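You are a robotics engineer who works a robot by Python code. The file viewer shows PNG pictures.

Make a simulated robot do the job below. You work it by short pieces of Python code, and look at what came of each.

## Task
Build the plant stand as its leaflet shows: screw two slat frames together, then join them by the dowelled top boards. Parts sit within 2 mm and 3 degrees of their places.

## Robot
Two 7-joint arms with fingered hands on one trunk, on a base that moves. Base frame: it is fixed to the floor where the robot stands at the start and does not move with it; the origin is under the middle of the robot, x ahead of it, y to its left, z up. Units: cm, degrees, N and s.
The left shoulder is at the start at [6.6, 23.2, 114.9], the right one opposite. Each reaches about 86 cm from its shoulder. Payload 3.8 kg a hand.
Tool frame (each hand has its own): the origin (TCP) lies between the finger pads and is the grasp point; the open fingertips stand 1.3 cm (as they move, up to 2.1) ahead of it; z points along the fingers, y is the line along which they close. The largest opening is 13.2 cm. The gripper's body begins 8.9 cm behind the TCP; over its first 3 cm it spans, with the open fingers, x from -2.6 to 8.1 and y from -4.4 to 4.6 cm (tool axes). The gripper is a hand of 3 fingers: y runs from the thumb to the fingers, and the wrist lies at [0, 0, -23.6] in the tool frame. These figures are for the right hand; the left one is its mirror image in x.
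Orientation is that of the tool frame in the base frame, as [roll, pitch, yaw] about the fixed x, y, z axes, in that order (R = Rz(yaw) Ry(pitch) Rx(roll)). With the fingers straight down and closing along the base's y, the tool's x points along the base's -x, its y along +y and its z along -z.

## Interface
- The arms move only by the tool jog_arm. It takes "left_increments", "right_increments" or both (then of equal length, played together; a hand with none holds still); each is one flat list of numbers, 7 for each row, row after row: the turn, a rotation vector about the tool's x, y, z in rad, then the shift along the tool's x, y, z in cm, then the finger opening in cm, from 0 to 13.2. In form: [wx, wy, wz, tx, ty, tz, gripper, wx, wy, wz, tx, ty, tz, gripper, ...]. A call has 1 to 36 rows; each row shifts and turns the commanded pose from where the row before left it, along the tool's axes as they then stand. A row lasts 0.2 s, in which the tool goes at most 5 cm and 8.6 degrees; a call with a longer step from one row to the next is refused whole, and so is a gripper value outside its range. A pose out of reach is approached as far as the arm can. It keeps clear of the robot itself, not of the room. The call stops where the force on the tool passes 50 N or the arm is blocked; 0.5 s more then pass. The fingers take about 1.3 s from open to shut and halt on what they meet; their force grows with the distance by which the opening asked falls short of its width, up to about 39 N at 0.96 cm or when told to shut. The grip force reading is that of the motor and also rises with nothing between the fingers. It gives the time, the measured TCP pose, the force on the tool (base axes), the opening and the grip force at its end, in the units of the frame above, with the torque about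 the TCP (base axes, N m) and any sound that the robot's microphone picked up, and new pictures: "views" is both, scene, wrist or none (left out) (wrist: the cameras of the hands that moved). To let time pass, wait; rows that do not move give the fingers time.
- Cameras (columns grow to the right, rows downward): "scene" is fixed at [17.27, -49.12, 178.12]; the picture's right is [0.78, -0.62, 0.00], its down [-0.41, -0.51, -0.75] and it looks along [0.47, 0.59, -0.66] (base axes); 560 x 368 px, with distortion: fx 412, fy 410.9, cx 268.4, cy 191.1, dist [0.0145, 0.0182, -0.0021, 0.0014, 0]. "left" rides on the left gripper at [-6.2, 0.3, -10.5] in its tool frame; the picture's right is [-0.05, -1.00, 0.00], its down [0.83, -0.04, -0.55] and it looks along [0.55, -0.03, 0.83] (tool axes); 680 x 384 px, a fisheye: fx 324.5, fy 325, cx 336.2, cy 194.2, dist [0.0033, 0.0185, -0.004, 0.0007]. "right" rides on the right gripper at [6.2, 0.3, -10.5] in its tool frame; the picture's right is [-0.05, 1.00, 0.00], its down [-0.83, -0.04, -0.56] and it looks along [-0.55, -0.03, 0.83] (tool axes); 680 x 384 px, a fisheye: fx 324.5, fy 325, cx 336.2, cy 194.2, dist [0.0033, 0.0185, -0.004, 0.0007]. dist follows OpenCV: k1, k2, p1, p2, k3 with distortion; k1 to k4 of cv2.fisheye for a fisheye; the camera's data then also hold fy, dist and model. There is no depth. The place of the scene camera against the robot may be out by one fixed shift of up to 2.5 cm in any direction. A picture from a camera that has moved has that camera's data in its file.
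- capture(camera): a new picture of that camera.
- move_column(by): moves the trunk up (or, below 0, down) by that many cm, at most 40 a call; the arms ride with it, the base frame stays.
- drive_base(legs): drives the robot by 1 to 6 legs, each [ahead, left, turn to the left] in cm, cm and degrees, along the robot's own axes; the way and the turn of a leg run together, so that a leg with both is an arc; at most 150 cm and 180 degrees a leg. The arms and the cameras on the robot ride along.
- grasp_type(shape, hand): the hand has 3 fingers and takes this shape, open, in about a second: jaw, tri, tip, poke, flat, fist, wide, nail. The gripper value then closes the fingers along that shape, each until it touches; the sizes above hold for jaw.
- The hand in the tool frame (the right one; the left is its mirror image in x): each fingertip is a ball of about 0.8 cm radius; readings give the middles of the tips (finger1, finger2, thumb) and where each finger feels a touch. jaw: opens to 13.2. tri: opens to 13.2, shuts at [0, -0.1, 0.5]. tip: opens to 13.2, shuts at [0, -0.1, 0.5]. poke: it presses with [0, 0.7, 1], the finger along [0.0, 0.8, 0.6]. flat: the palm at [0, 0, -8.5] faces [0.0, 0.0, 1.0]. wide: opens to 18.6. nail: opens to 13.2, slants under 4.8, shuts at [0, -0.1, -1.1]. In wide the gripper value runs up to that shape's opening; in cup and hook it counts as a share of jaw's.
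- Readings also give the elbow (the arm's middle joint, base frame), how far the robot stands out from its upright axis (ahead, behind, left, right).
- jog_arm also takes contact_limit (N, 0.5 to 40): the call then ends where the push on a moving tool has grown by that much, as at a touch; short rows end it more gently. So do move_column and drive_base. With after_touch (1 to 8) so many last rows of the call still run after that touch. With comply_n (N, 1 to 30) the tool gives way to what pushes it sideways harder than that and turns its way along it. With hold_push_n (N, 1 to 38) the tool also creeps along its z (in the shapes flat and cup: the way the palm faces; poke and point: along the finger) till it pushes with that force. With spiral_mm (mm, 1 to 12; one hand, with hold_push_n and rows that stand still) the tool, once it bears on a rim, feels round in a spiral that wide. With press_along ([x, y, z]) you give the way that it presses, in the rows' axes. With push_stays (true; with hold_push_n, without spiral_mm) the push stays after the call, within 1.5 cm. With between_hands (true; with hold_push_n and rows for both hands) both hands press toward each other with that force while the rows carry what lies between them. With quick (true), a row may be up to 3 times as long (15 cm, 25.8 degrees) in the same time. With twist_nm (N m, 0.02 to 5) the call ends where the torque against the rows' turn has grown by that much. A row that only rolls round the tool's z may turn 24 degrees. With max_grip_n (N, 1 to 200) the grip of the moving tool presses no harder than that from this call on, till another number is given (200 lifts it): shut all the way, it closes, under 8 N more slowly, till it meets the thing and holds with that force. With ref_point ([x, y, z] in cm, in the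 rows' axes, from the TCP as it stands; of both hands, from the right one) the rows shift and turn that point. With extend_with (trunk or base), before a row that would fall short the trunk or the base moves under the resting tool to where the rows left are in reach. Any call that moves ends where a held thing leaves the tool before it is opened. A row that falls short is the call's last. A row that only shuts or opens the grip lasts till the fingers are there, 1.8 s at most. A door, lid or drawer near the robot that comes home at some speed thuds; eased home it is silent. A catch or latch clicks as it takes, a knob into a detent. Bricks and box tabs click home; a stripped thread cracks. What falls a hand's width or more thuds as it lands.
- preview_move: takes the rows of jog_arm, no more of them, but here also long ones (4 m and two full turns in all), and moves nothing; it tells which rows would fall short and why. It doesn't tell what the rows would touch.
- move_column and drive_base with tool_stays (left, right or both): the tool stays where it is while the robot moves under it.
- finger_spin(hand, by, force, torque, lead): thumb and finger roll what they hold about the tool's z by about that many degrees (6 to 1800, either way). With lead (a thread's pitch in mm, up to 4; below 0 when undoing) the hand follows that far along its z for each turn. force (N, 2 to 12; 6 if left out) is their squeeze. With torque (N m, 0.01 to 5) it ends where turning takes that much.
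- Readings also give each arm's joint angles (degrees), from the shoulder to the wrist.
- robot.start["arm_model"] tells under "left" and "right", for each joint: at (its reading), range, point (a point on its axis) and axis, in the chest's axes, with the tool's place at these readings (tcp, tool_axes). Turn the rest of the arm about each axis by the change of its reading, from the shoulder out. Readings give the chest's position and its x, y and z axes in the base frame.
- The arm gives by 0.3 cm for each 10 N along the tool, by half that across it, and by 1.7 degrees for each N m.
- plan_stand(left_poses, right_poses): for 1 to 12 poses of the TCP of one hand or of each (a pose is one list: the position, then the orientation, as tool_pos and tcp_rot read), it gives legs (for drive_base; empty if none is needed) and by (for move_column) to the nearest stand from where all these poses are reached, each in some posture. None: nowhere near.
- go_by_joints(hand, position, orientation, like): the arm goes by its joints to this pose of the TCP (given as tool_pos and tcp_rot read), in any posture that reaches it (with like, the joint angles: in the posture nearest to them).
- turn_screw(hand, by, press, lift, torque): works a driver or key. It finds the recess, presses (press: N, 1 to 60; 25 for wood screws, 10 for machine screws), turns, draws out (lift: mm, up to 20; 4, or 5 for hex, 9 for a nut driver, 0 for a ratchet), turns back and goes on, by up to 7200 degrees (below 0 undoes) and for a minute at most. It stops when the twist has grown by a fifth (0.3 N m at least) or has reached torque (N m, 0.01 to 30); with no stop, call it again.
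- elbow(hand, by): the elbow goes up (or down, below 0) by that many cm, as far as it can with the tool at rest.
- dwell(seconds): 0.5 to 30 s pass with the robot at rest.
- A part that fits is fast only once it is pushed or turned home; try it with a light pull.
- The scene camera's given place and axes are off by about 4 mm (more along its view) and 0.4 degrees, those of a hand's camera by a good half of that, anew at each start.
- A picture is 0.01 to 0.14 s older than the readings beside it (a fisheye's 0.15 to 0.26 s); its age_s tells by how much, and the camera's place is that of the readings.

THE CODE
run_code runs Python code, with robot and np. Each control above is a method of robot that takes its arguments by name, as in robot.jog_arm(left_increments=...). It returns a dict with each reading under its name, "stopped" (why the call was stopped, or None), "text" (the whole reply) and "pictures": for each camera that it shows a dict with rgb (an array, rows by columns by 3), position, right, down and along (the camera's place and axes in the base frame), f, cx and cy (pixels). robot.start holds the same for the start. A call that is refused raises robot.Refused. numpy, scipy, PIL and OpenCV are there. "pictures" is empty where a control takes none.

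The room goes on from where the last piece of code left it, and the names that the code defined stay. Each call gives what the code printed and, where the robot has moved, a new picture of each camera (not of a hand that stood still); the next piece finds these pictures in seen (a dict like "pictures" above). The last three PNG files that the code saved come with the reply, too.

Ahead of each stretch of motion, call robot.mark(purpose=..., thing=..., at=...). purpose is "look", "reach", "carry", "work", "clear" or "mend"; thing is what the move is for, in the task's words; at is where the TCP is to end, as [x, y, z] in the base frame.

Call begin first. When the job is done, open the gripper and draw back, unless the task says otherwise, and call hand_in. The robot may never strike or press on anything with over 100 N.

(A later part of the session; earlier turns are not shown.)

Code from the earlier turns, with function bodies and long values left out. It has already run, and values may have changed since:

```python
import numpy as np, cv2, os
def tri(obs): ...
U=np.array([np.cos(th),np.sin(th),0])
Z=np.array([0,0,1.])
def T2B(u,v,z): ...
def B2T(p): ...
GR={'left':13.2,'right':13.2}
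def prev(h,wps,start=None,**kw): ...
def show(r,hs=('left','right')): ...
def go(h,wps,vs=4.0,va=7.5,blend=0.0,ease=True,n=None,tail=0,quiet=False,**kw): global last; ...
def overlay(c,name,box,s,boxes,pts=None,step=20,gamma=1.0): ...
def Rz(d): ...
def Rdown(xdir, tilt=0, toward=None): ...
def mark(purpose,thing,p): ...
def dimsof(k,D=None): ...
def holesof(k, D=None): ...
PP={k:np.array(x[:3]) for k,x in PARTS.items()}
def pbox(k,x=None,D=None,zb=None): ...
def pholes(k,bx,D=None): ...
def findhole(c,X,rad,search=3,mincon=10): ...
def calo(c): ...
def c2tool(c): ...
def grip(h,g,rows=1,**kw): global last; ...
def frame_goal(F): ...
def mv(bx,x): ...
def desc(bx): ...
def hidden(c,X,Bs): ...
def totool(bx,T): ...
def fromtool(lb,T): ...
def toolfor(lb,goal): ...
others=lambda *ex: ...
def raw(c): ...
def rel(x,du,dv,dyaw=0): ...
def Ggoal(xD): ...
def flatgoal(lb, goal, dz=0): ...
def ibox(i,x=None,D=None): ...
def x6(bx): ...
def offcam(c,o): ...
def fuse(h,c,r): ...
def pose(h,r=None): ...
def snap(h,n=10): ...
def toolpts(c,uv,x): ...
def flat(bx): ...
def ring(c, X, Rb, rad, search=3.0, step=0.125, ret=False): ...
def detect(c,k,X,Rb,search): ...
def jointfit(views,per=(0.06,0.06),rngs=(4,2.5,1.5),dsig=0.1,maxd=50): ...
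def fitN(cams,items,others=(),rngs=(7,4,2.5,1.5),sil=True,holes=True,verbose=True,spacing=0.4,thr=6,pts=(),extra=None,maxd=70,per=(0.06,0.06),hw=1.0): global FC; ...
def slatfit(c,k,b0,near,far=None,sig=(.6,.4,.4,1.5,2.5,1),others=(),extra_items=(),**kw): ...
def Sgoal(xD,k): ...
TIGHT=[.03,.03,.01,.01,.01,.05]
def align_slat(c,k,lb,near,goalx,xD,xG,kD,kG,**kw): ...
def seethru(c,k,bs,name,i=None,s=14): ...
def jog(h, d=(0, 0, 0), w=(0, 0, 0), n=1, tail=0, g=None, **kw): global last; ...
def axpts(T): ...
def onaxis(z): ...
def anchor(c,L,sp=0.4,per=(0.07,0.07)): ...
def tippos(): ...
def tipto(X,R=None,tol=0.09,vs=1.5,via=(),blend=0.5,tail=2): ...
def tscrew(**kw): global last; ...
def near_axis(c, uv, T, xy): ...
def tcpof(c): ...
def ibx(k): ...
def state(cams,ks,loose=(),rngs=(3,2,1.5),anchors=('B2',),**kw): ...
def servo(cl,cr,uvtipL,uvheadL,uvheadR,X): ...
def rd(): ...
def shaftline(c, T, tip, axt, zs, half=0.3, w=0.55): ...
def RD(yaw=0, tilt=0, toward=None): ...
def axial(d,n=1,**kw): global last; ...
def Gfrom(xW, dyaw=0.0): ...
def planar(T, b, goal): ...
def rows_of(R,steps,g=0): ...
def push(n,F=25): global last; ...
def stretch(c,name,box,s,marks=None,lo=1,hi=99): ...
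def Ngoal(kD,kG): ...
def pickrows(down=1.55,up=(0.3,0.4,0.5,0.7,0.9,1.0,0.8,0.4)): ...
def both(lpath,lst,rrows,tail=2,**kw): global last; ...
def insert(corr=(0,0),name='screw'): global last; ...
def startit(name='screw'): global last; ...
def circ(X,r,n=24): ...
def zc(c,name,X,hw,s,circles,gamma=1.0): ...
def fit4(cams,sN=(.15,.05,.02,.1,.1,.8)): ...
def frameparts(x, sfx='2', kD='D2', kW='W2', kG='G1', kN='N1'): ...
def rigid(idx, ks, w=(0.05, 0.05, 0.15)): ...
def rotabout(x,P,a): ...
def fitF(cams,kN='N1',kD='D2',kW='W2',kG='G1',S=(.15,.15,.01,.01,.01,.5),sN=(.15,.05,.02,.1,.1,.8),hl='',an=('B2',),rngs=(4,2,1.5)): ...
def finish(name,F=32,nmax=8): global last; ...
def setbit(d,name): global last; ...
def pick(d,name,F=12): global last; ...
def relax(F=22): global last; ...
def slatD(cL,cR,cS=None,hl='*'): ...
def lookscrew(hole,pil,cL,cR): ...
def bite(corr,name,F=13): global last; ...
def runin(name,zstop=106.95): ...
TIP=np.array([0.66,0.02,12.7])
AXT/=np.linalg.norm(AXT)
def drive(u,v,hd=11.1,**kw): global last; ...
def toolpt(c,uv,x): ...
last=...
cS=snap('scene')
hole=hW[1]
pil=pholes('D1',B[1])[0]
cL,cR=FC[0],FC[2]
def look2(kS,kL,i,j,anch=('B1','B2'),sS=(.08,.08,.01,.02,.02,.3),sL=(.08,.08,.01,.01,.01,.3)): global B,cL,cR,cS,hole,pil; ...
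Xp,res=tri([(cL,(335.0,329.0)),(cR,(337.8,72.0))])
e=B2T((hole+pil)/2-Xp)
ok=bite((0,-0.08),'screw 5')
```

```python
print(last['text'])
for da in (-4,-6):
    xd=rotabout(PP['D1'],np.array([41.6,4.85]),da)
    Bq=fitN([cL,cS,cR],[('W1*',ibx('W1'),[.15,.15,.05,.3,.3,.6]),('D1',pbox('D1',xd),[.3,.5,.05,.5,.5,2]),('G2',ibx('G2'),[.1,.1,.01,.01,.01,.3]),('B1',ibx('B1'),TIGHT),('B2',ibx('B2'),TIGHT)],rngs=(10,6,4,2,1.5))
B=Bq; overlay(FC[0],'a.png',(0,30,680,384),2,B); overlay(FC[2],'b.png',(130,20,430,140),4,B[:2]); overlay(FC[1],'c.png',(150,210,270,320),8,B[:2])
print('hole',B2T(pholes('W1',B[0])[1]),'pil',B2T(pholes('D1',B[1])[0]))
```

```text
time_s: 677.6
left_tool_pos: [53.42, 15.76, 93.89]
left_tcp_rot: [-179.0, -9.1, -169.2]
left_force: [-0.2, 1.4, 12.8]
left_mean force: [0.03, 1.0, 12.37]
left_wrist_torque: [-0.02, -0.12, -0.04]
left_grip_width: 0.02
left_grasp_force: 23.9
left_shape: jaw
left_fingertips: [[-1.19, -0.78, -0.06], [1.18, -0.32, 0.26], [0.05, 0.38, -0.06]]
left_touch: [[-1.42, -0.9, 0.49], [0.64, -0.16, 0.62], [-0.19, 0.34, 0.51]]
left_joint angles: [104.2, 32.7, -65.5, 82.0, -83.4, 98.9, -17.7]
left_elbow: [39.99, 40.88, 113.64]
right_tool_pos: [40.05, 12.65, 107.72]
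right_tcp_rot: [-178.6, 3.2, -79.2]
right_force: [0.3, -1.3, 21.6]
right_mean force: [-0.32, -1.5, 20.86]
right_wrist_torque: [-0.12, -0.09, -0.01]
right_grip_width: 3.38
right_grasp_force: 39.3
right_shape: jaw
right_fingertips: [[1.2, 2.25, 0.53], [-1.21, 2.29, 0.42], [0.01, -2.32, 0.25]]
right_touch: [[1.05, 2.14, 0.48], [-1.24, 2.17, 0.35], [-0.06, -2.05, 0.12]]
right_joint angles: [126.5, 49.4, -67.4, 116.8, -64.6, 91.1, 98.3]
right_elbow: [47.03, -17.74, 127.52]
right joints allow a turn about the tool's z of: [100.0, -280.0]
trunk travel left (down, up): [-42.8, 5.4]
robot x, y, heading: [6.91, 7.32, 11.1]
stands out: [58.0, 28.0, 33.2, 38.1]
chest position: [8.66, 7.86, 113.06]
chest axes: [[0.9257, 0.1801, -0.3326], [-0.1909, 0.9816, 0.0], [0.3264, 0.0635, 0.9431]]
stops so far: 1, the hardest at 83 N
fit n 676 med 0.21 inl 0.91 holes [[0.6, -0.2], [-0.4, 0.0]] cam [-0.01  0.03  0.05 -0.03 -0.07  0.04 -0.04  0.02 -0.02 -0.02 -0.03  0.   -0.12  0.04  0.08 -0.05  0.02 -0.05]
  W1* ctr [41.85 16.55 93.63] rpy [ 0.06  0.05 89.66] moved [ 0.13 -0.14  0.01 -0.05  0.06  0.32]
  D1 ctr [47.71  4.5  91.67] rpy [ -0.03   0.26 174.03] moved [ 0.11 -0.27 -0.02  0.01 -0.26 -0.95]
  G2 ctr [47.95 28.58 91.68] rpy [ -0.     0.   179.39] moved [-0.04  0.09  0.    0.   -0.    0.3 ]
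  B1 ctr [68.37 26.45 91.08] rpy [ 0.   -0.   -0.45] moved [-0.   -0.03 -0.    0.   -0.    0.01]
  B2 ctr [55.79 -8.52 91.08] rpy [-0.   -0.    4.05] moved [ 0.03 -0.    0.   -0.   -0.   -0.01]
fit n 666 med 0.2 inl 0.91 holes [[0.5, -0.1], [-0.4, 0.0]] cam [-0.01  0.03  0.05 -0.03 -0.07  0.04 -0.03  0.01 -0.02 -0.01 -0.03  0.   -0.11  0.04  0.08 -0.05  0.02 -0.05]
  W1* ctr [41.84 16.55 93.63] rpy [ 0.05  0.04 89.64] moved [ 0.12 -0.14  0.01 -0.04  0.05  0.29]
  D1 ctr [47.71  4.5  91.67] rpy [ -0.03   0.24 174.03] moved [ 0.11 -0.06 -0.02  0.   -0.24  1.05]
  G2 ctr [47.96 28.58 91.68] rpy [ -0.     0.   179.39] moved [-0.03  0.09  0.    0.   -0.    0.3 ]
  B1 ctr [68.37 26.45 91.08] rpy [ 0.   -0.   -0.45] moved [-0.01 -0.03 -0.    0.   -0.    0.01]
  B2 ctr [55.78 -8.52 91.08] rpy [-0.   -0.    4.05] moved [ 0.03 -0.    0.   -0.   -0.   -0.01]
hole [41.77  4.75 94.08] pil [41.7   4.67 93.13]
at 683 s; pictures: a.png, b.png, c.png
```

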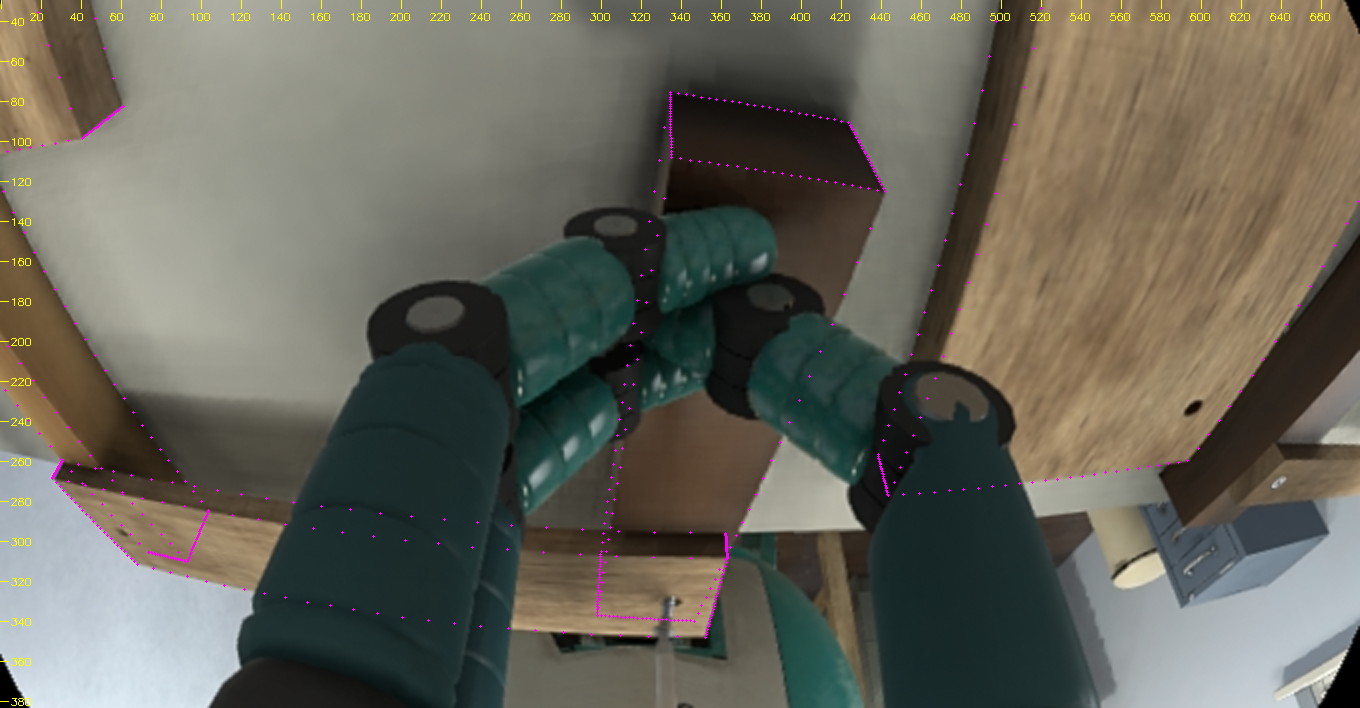

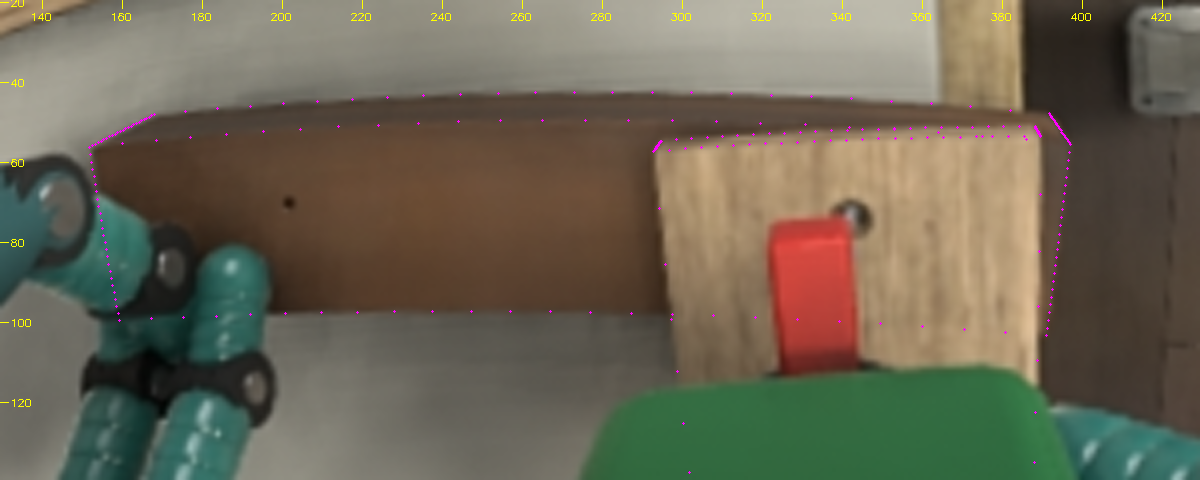

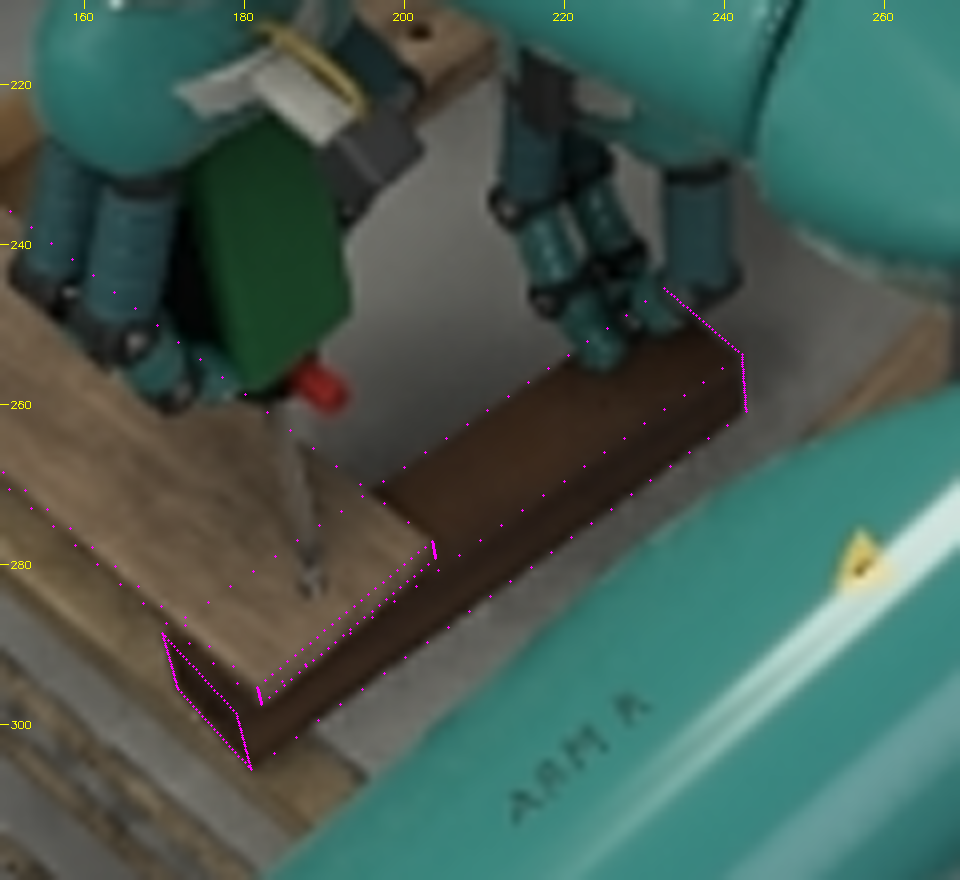

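```python
p,R=pose('right'); mark('mend','screw 5 (lift the driver off)',p+Z*1.0)
last=robot.jog_arm(right_increments=rows_of(R,[(0,0,0.4),(0,0,0.4),(0,0,0.4),(0,0,0.3),(0,0,0),(0,0,0)])); rd()
PP['W1']=flat(B[0]); PP['D1']=flat(B[1])
look2('W1','D1',1,0); show(last)
```

```text
t 687.2 z 108.14 F [0.1, 0.4, -3.9] M [0.0, -0.03, -0.02] None None []
W1 [41.83 16.52 89.65] D1 [ 47.73   4.5  174.06] hole [41.76  4.73 94.07] hole-pil [0.03 0.06 0.89]
hole px L [[334.94 330.76]] R [[340.9   73.66]]
left T [55.48  5.19 93.9 ] rot [-179.0, -9.1, -169.2] F [-1.6, 0.3, 12.5] w 0.02 gf 23.8 J [104.2, 32.7, -65.5, 82.1, -83.3, 99.0, -17.6]
right T [ 41.78   4.68 108.14] rot [-179.0, 2.9, -79.1] F [0.1, 0.4, -3.9] w 3.33 gf 39.2 J [127.0, 49.4, -67.0, 116.1, -63.6, 91.8, 97.9]
at 687 s; pictures: scene, right, a.png, b.png
```

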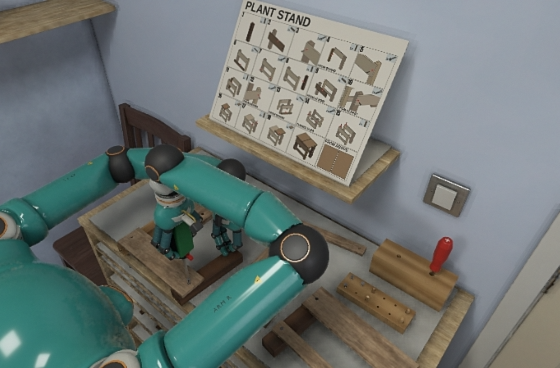

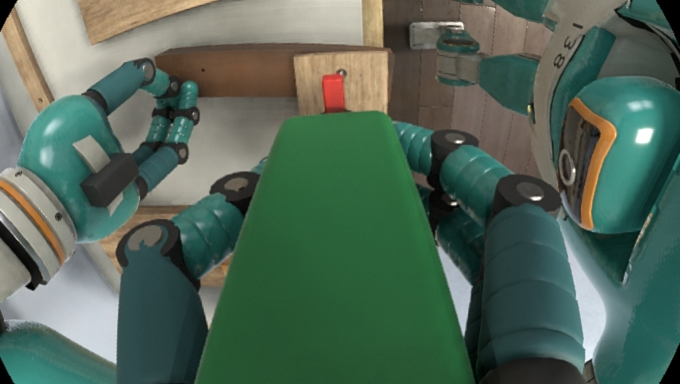

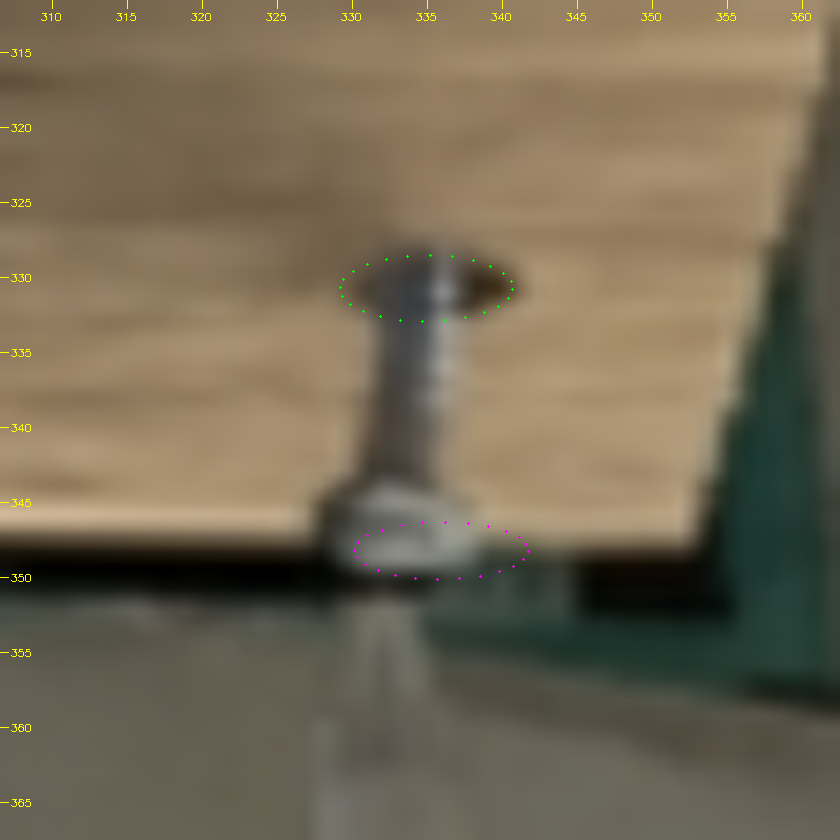

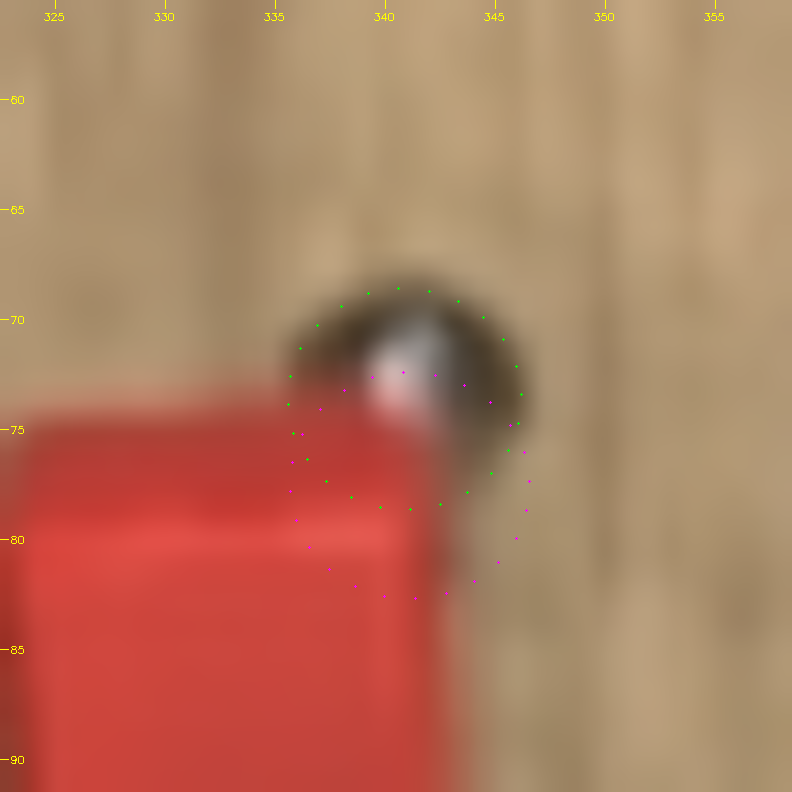

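```python
PP['W1']=flat(B[0]); PP['D1']=flat(B[1]); xd=PP['D1']; g=rel(xd,-7.0,0); ax=Rz(xd[2]-180)@U
Rg=Rdown(-ax,16,ax); pg=T2B(g[0],g[1],92.45); print(g)
p,R=pose('left'); mark('mend','dark leg of frame 2 (grip its foot)',pg)
print(prev('left',[(pg+Z*3,Rg,6.2),(pg,Rg,6.2)],vs=2))
go('left',[(p+Z*1.6,R,0.0),(pg+Z*3.0,Rg,6.2),(pg+Z*2.6,Rg,6.2),(pg,Rg,6.2)],vs=1.2,va=3,blend=0.3,tail=2,contact_limit=None) if False else None
go('left',[(p+Z*1.6,R,0.0),(pg+Z*3.0,Rg,6.2)],vs=1.2,va=3,blend=0.3,tail=1)
go('left',[(pg,Rg,6.2)],vs=0.8,tail=2,contact_limit=5)
look2('W1','D1',1,0); overlay(cL,'c.png',(0,0,680,384),2,B[:2])
```

```text
[ 54.69   3.77 174.06]
every row is in reach
left fingertips at the last pose, as now bent (base frame): [[54.2, 13.7, 91.5], [51.7, 13.9, 91.9], [52.9, 14.7, 91.8]]
left T [54.5   3.77 94.74] rot [180.0, -16.5, -175.0] F [-0.6, -1.2, -0.1] w 6.1 gf 0.1 J [108.1, 27.7, -68.8, 71.8, -76.0, 102.7, -26.7]
  err [-0.08 -0.04 -0.67] 0.54 t 689.2
left T [54.69  3.82 92.49] rot [179.7, -16.1, -174.6] F [-0.3, -0.9, 0.3] w 6.15 gf 0.1 J [106.0, 27.5, -70.0, 72.6, -77.8, 100.5, -26.6]
  err [-0.01 -0.03 -0.01] 0.34 t 690.8
W1 [41.84 16.5  89.66] D1 [ 47.71   4.48 174.05] hole [41.77  4.71 94.07] hole-pil [0.06 0.05 0.89]
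hole px L [[335.53 325.68]] R [[341.56  74.35]]
at 691 s; pictures: scene, left, a.png, b.png, c.png
```

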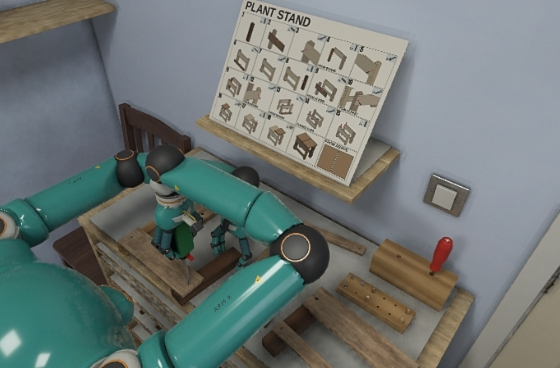

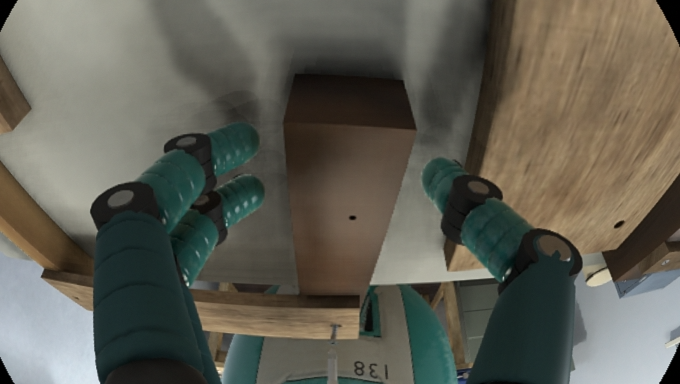

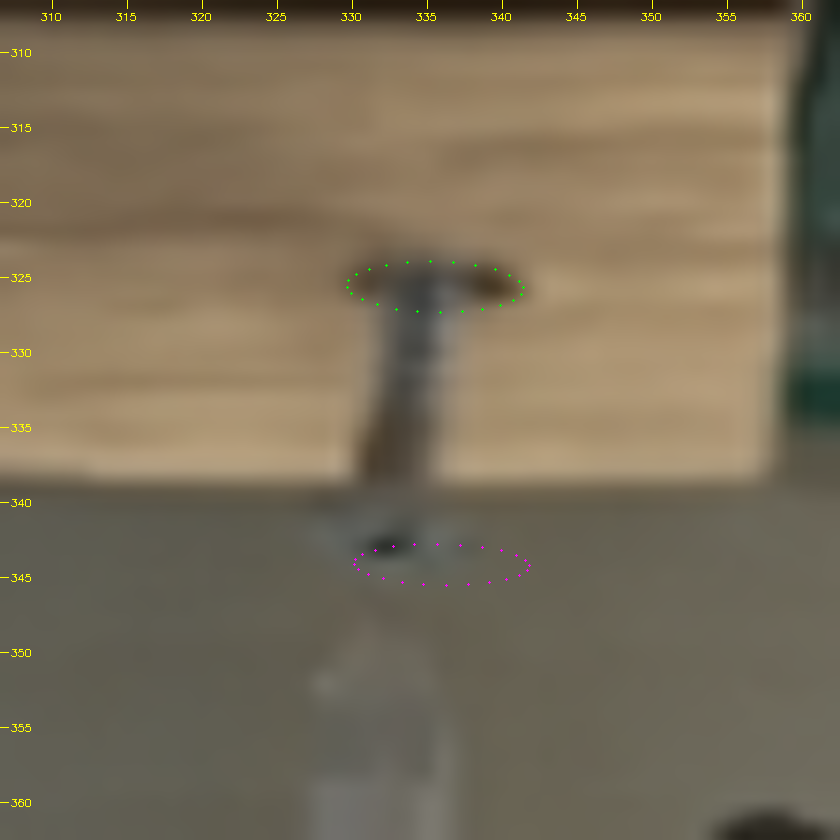

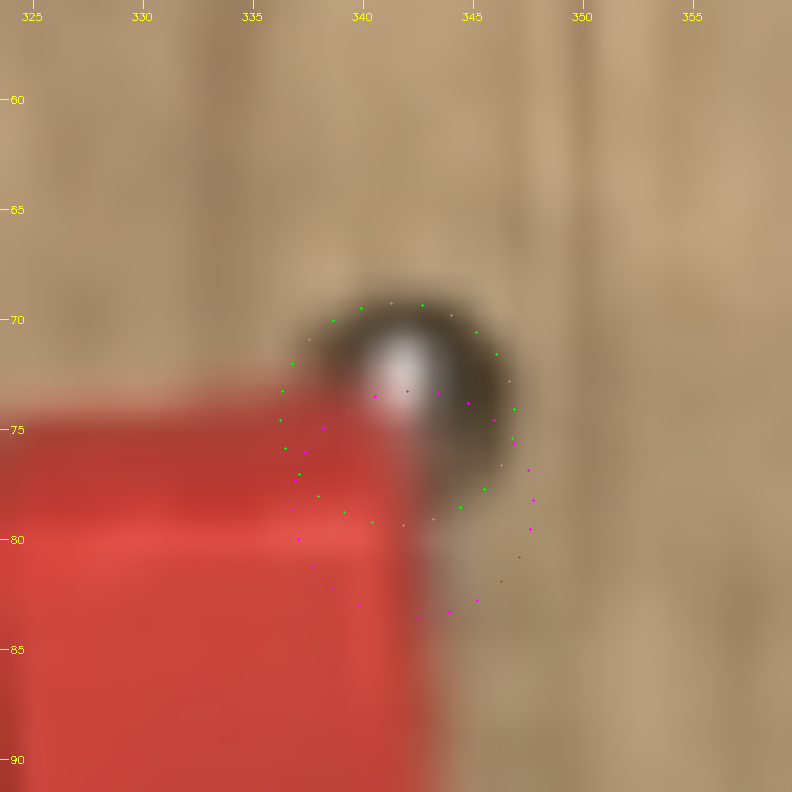

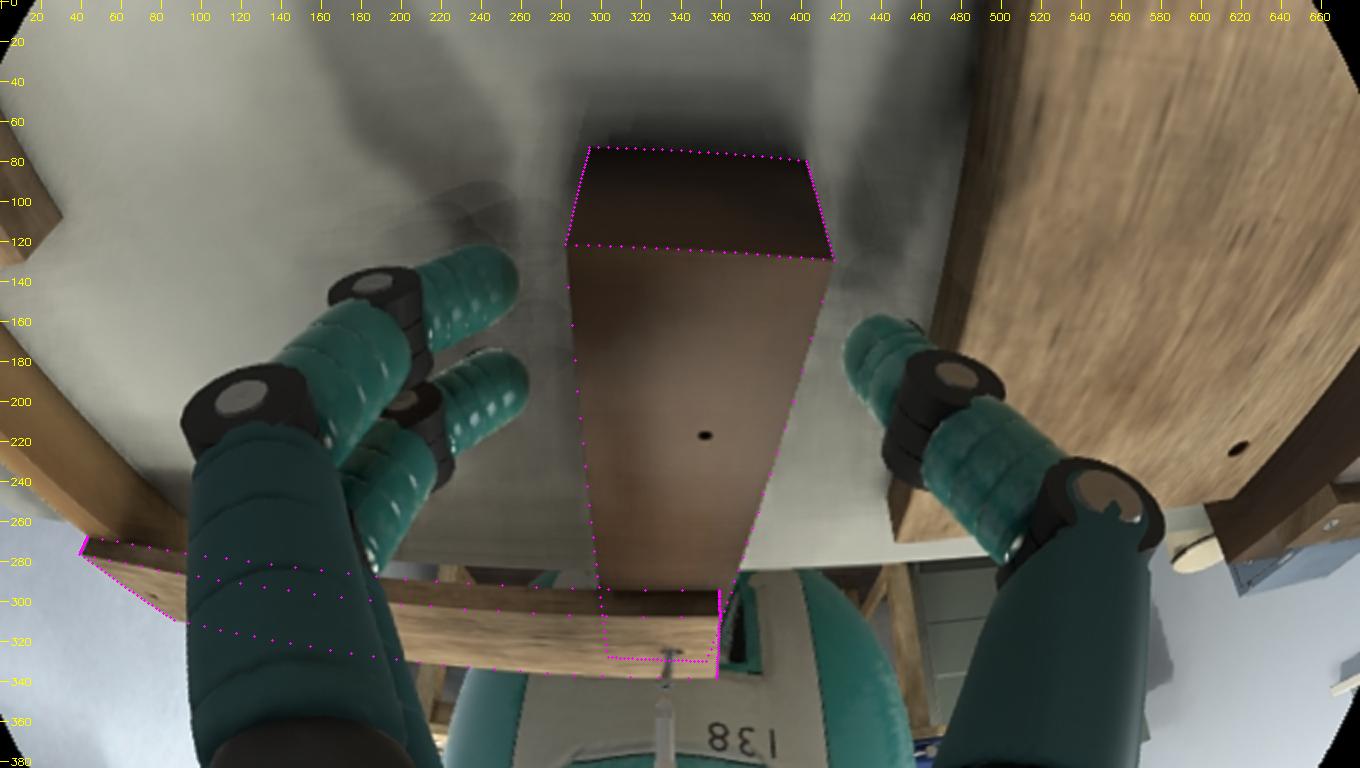

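```python
PP['W1']=flat(B[0]); PP['D1']=flat(B[1])
last=robot.jog_arm(left_increments=[0,0,0,0,0,0,5.0, 0,0,0,0,0,0,4.3, 0,0,0,0,0,0,3.8, 0,0,0,0,0,0,3.2, 0,0,0,0,0,0,2.8,0,0,0,0,0,0,2.8],max_grip_n=35); GR['left']=2.8; show(last,('left',)); print(last['left_fingertips'])
look2('W1','D1',1,0,sL=(.15,.15,.03,.3,.3,1),sS=(.15,.15,.02,.05,.05,.6)); print(desc(B[1]))
```

```text
left T [54.69  3.82 92.46] rot [179.6, -16.1, -174.5] F [0.1, -0.3, -0.7] w 3.78 gf 34.8 J [106.0, 27.5, -70.0, 72.6, -77.8, 100.5, -26.6]
[[-1.16, 2.65, 0.36], [1.16, 2.56, 0.34], [0.01, -2.54, 0.36]]
W1 [41.84 16.52 89.7 ] D1 [ 47.73   4.53 174.51] hole [41.78  4.72 94.07] hole-pil [0.05 0.07 0.9 ]
hole px L [[334.55 326.77]] R [[341.4   74.52]]
ctr [47.73  4.53 91.69] rpy [  0.03   0.03 174.51]
at 693 s; pictures: scene, left, a.png, b.png
```

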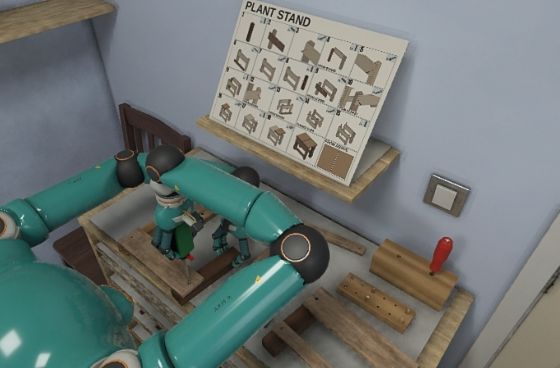

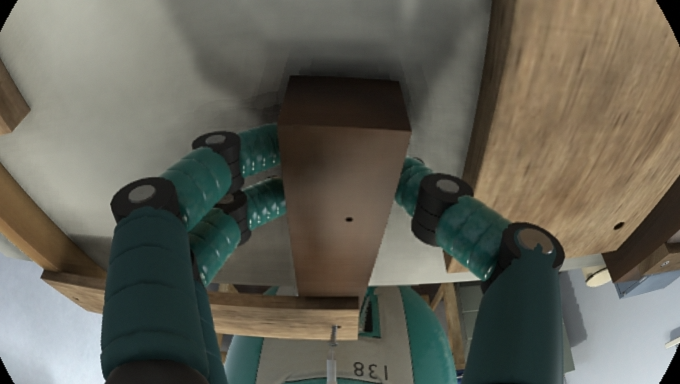

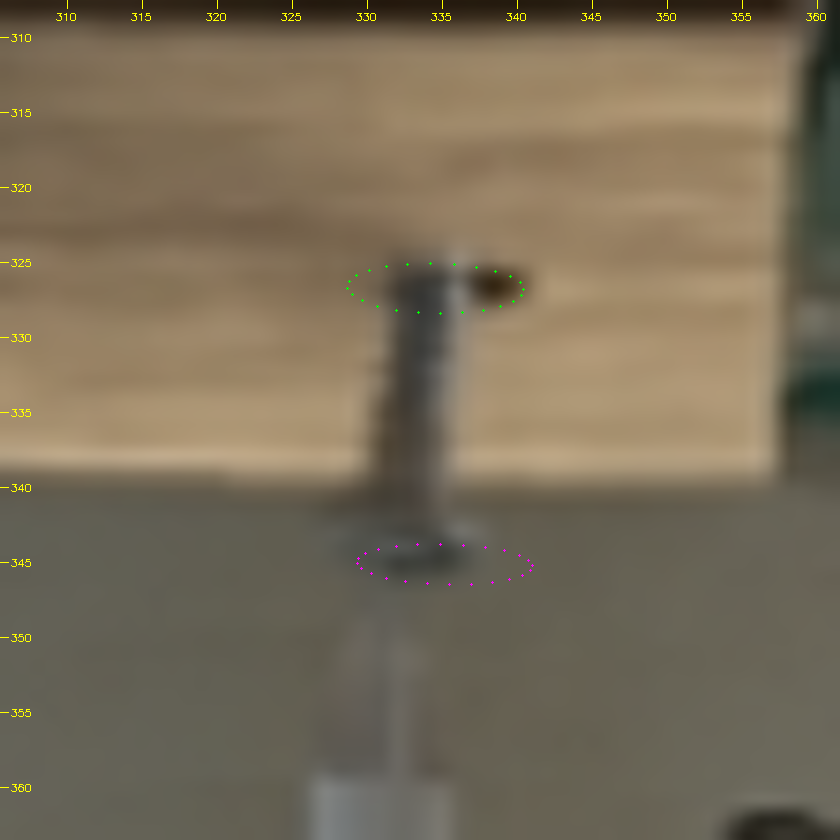

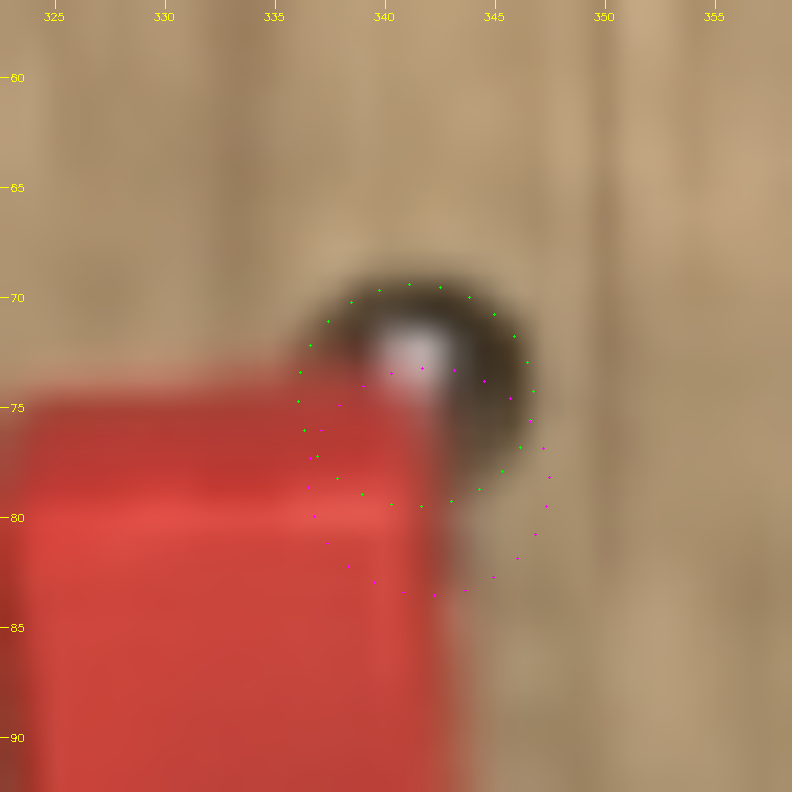

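```python
PP['W1']=flat(B[0]); PP['D1']=flat(B[1]); p,R=pose('left'); P0=pil.copy(); sh=T2B(0.06,0.13,0)
wps=[(P0+Rz(5.1*f)@(p-P0)+sh*f,Rz(5.1*f)@R,None) for f in (0.5,1.0)]
mark('mend','dark leg of frame 2 (square it)',wps[-1][0])
go('left',wps,vs=0.25,va=1.0,tail=2)
PP['D1']=rotabout(PP['D1'],B2T(P0),5.1)+[0.06,0.13,0]
look2('W1','D1',1,0,sL=(.15,.15,.03,.3,.3,1),sS=(.15,.15,.02,.05,.05,.6)); print(desc(B[1]))
```

```text
left T [54.95  5.21 92.4 ] rot [179.8, -16.0, -169.6] F [0.1, -0.7, 1.0] w 3.75 gf 35.3 J [105.0, 30.5, -69.6, 75.5, -77.5, 99.5, -21.9]
  err [ 0.14  0.11 -0.03] 0.28 t 694.7
W1 [41.95 16.65 89.8 ] D1 [ 47.84   5.24 179.43] hole [41.91  4.85 94.08] hole-pil [ 0.06 -0.    0.91]
hole px L [[335.9 327.6]] R [[339.86  76.01]]
ctr [47.84  5.24 91.69] rpy [  0.02   0.01 179.43]
at 695 s; pictures: scene, left, a.png, b.png
```

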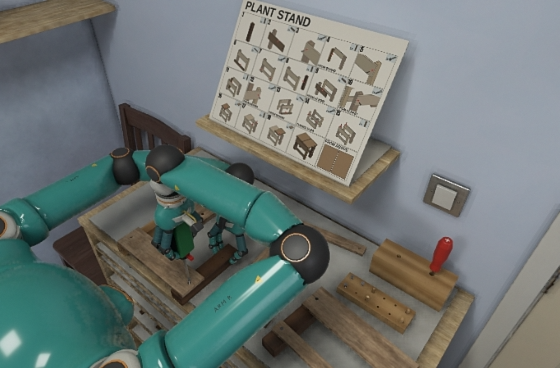

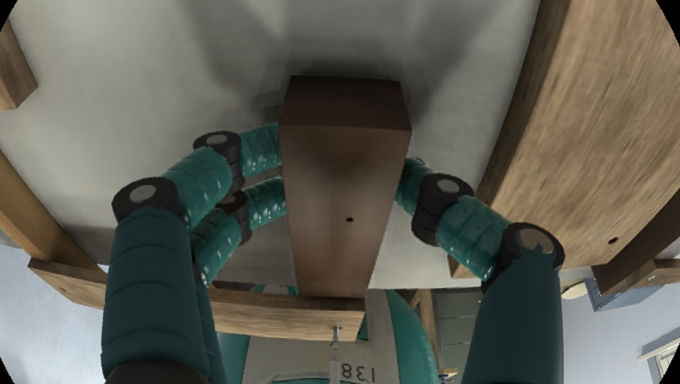

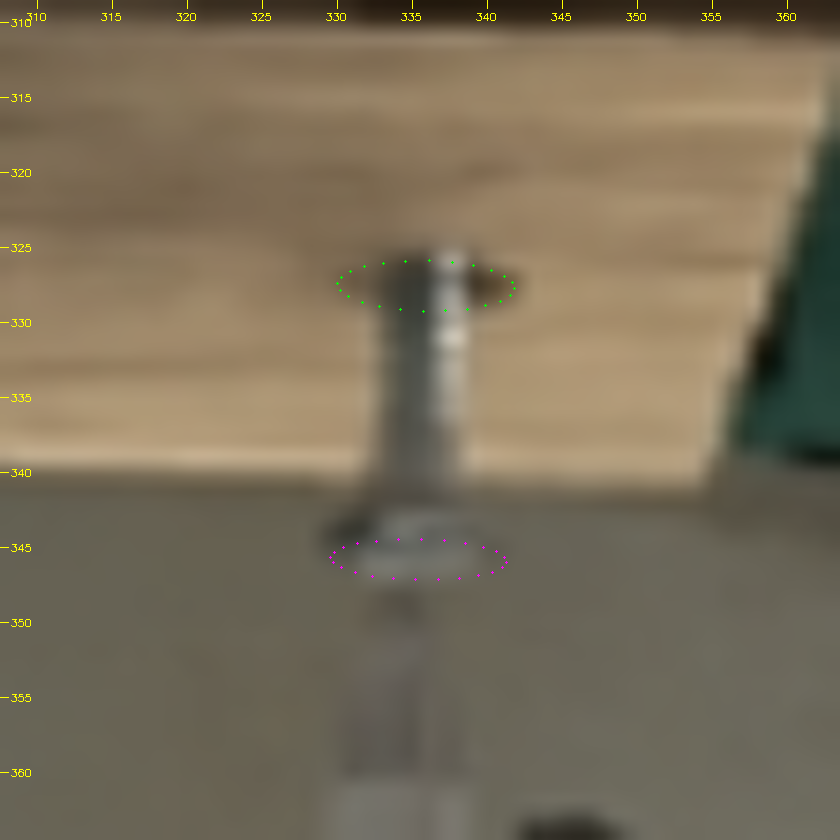

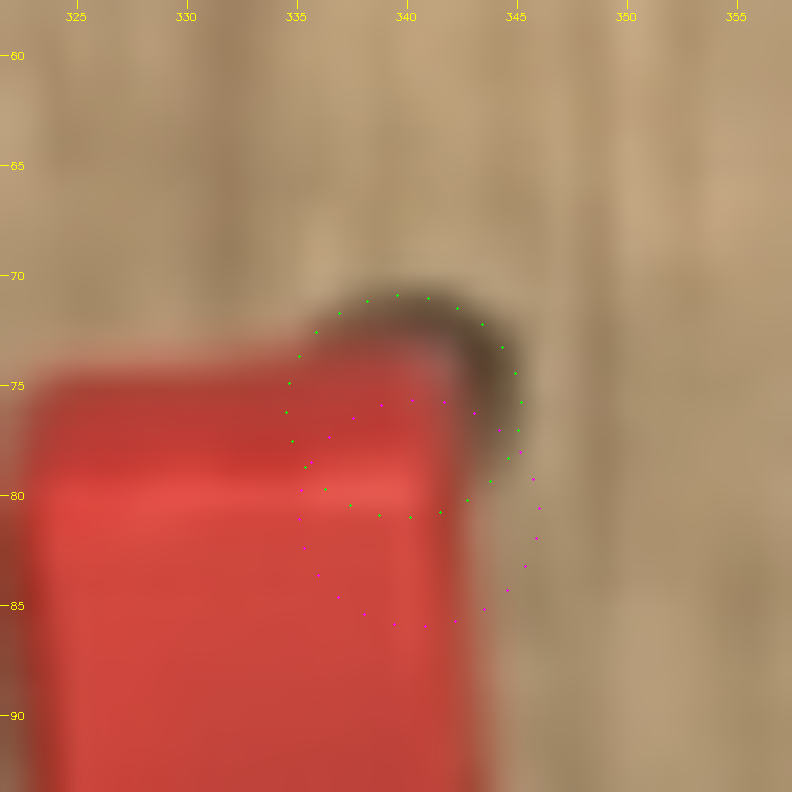

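```python
PP['W1']=flat(B[0]); PP['D1']=flat(B[1]); cS=FC[1]
p,R=pose('right')
ln=np.array([pil+Z*z for z in np.arange(0.9,9,0.4)]); ax=np.array([p+R@(TIP-AXT*s) for s in np.arange(0,6,0.4)])
zc(cS,'a.png',pil+Z*3.5,18,24,[(ln,(255,0,255)),(ax,(0,255,0)),(circ(hole,0.4),(0,255,255))],gamma=0.7)
zc(cL,'b.png',pil+Z*3,36,12,[(ln,(255,0,255)),(ax,(0,255,0))],gamma=0.7)
zc(cR,'c.png',pil+Z*3,36,12,[(ln,(255,0,255)),(ax,(0,255,0))],gamma=0.7)
print('tip model',B2T(tippos()),'pil',B2T(pil))
```

```text
tip model [41.99  4.69 95.27] pil [41.84  4.85 93.17]
at 695 s; pictures: a.png, b.png, c.png
```

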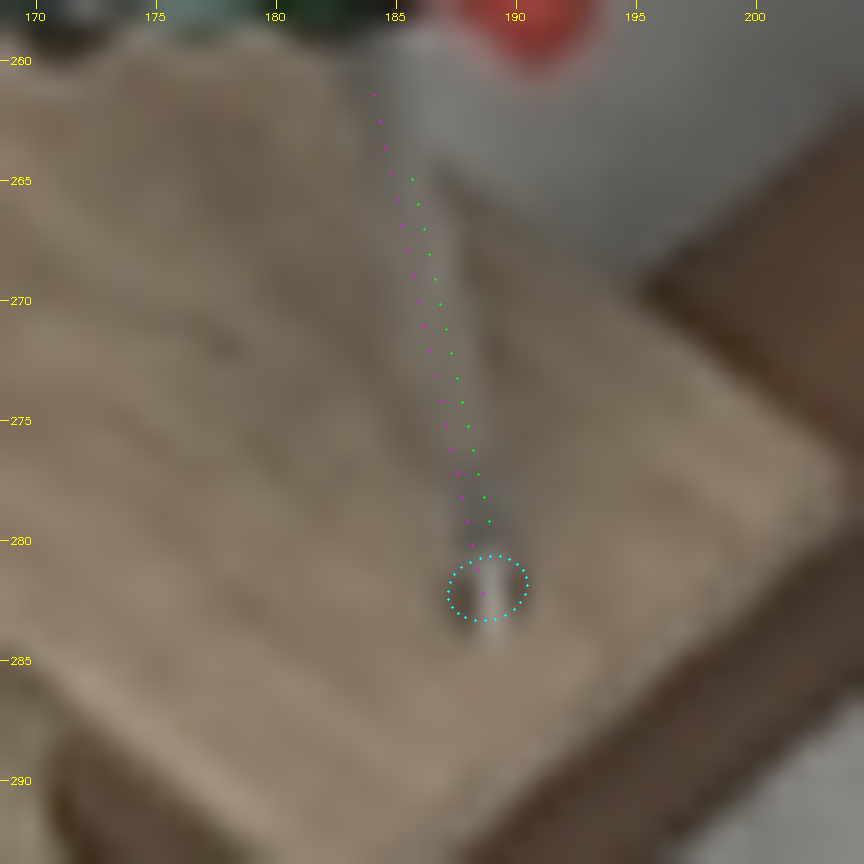

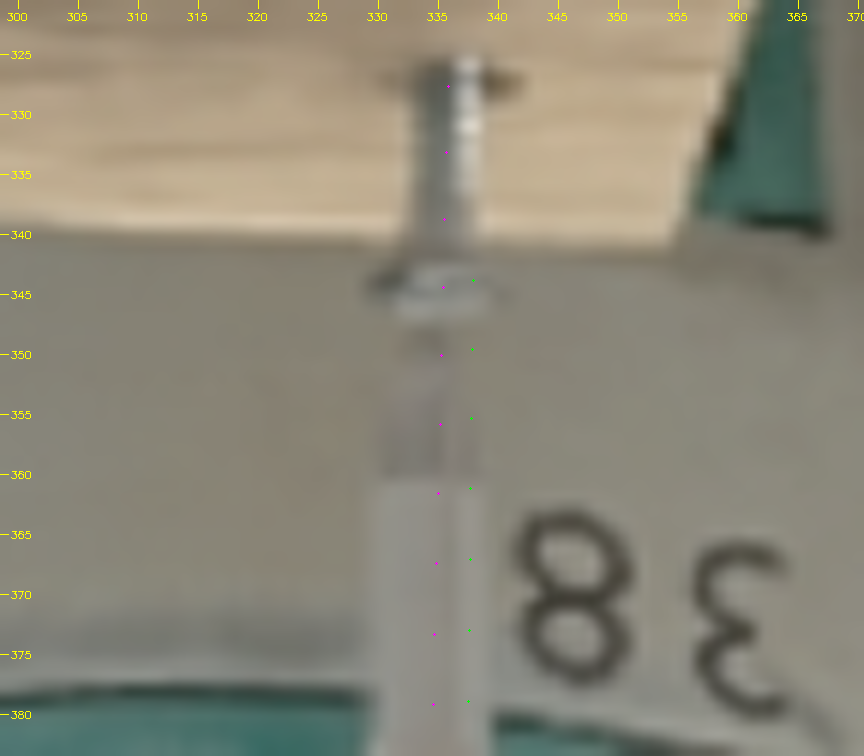

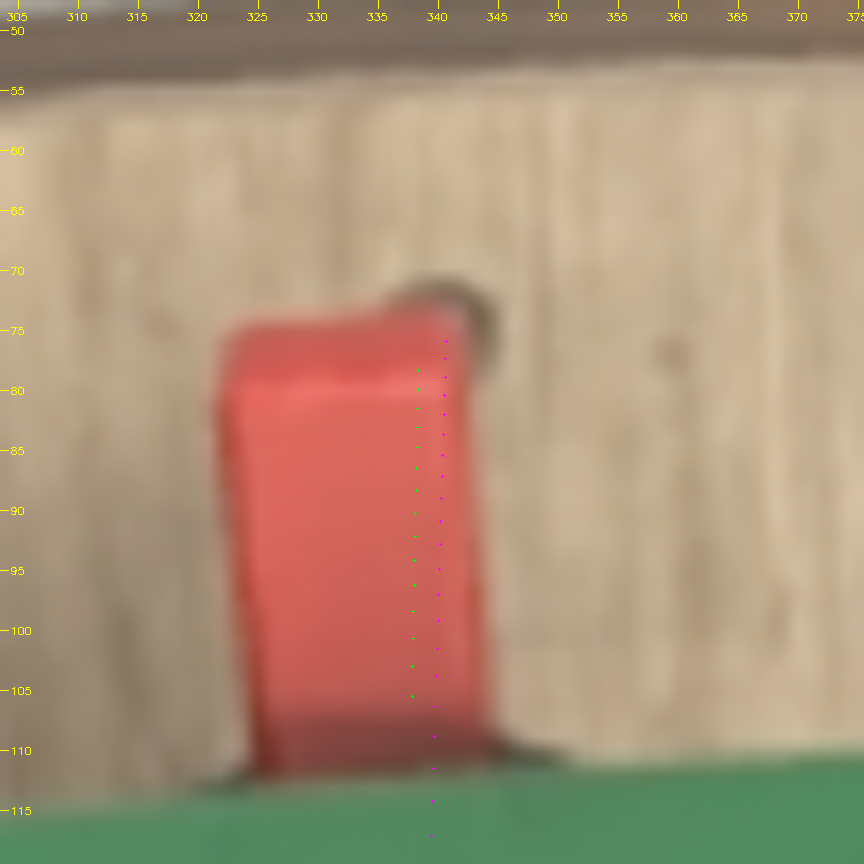

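```python
TIP=np.array([0.42,-0.03,12.45]); AXT=np.array([0.037,0.003,1.]); AXT/=np.linalg.norm(AXT); STIP=TIP+2.3*AXT
print(B2T(tippos()))
p,R=pose('right'); mark('mend','screw 5 (seat the bit again)',p-Z*0.5)
last=robot.jog_arm(right_increments=rows_of(R,[(0,-0.04,-0.15),(0,0,-0.15),(0,0,-0.1),(0,0,-0.1)]+[(0,0,0)]*4),hold_push_n=4,press_along=[float(a) for a in AXT]); rd(); print(B2T(tippos()))
def look3():
    global cS
    look2(*LK); cS=FC[1]; p,R=pose('right')
    ln=np.array([pil+Z*z for z in np.arange(0.9,9,0.4)]); ax=np.array([p+R@(TIP-AXT*s) for s in np.arange(0,6,0.4)])
    zc(cS,'c.png',pil+Z*3.0,14,24,[(ln,(255,0,255)),(ax,(0,255,0)),(circ(hole,0.4),(0,255,255))],gamma=0.7)
    print('tip-pilot',B2T(tippos()-pil))
LK=('W1','D1',1,0); look3()
```

```text
[42.04  4.92 95.53]
t 696.5 z 107.62 F [0.0, 0.1, -2.5] M [-0.04, -0.03, -0.01] None None []
[41.93  4.87 95.14]
W1 [41.94 16.67 89.68] D1 [ 47.82   5.24 179.52] hole [41.87  4.88 94.07] hole-pil [0.05 0.04 0.89]
hole px L [[335.55 327.58]] R [[341.02  76.59]]
tip-pilot [0.11 0.03 1.96]
at 697 s; pictures: scene, right, a.png, b.png, c.png
```

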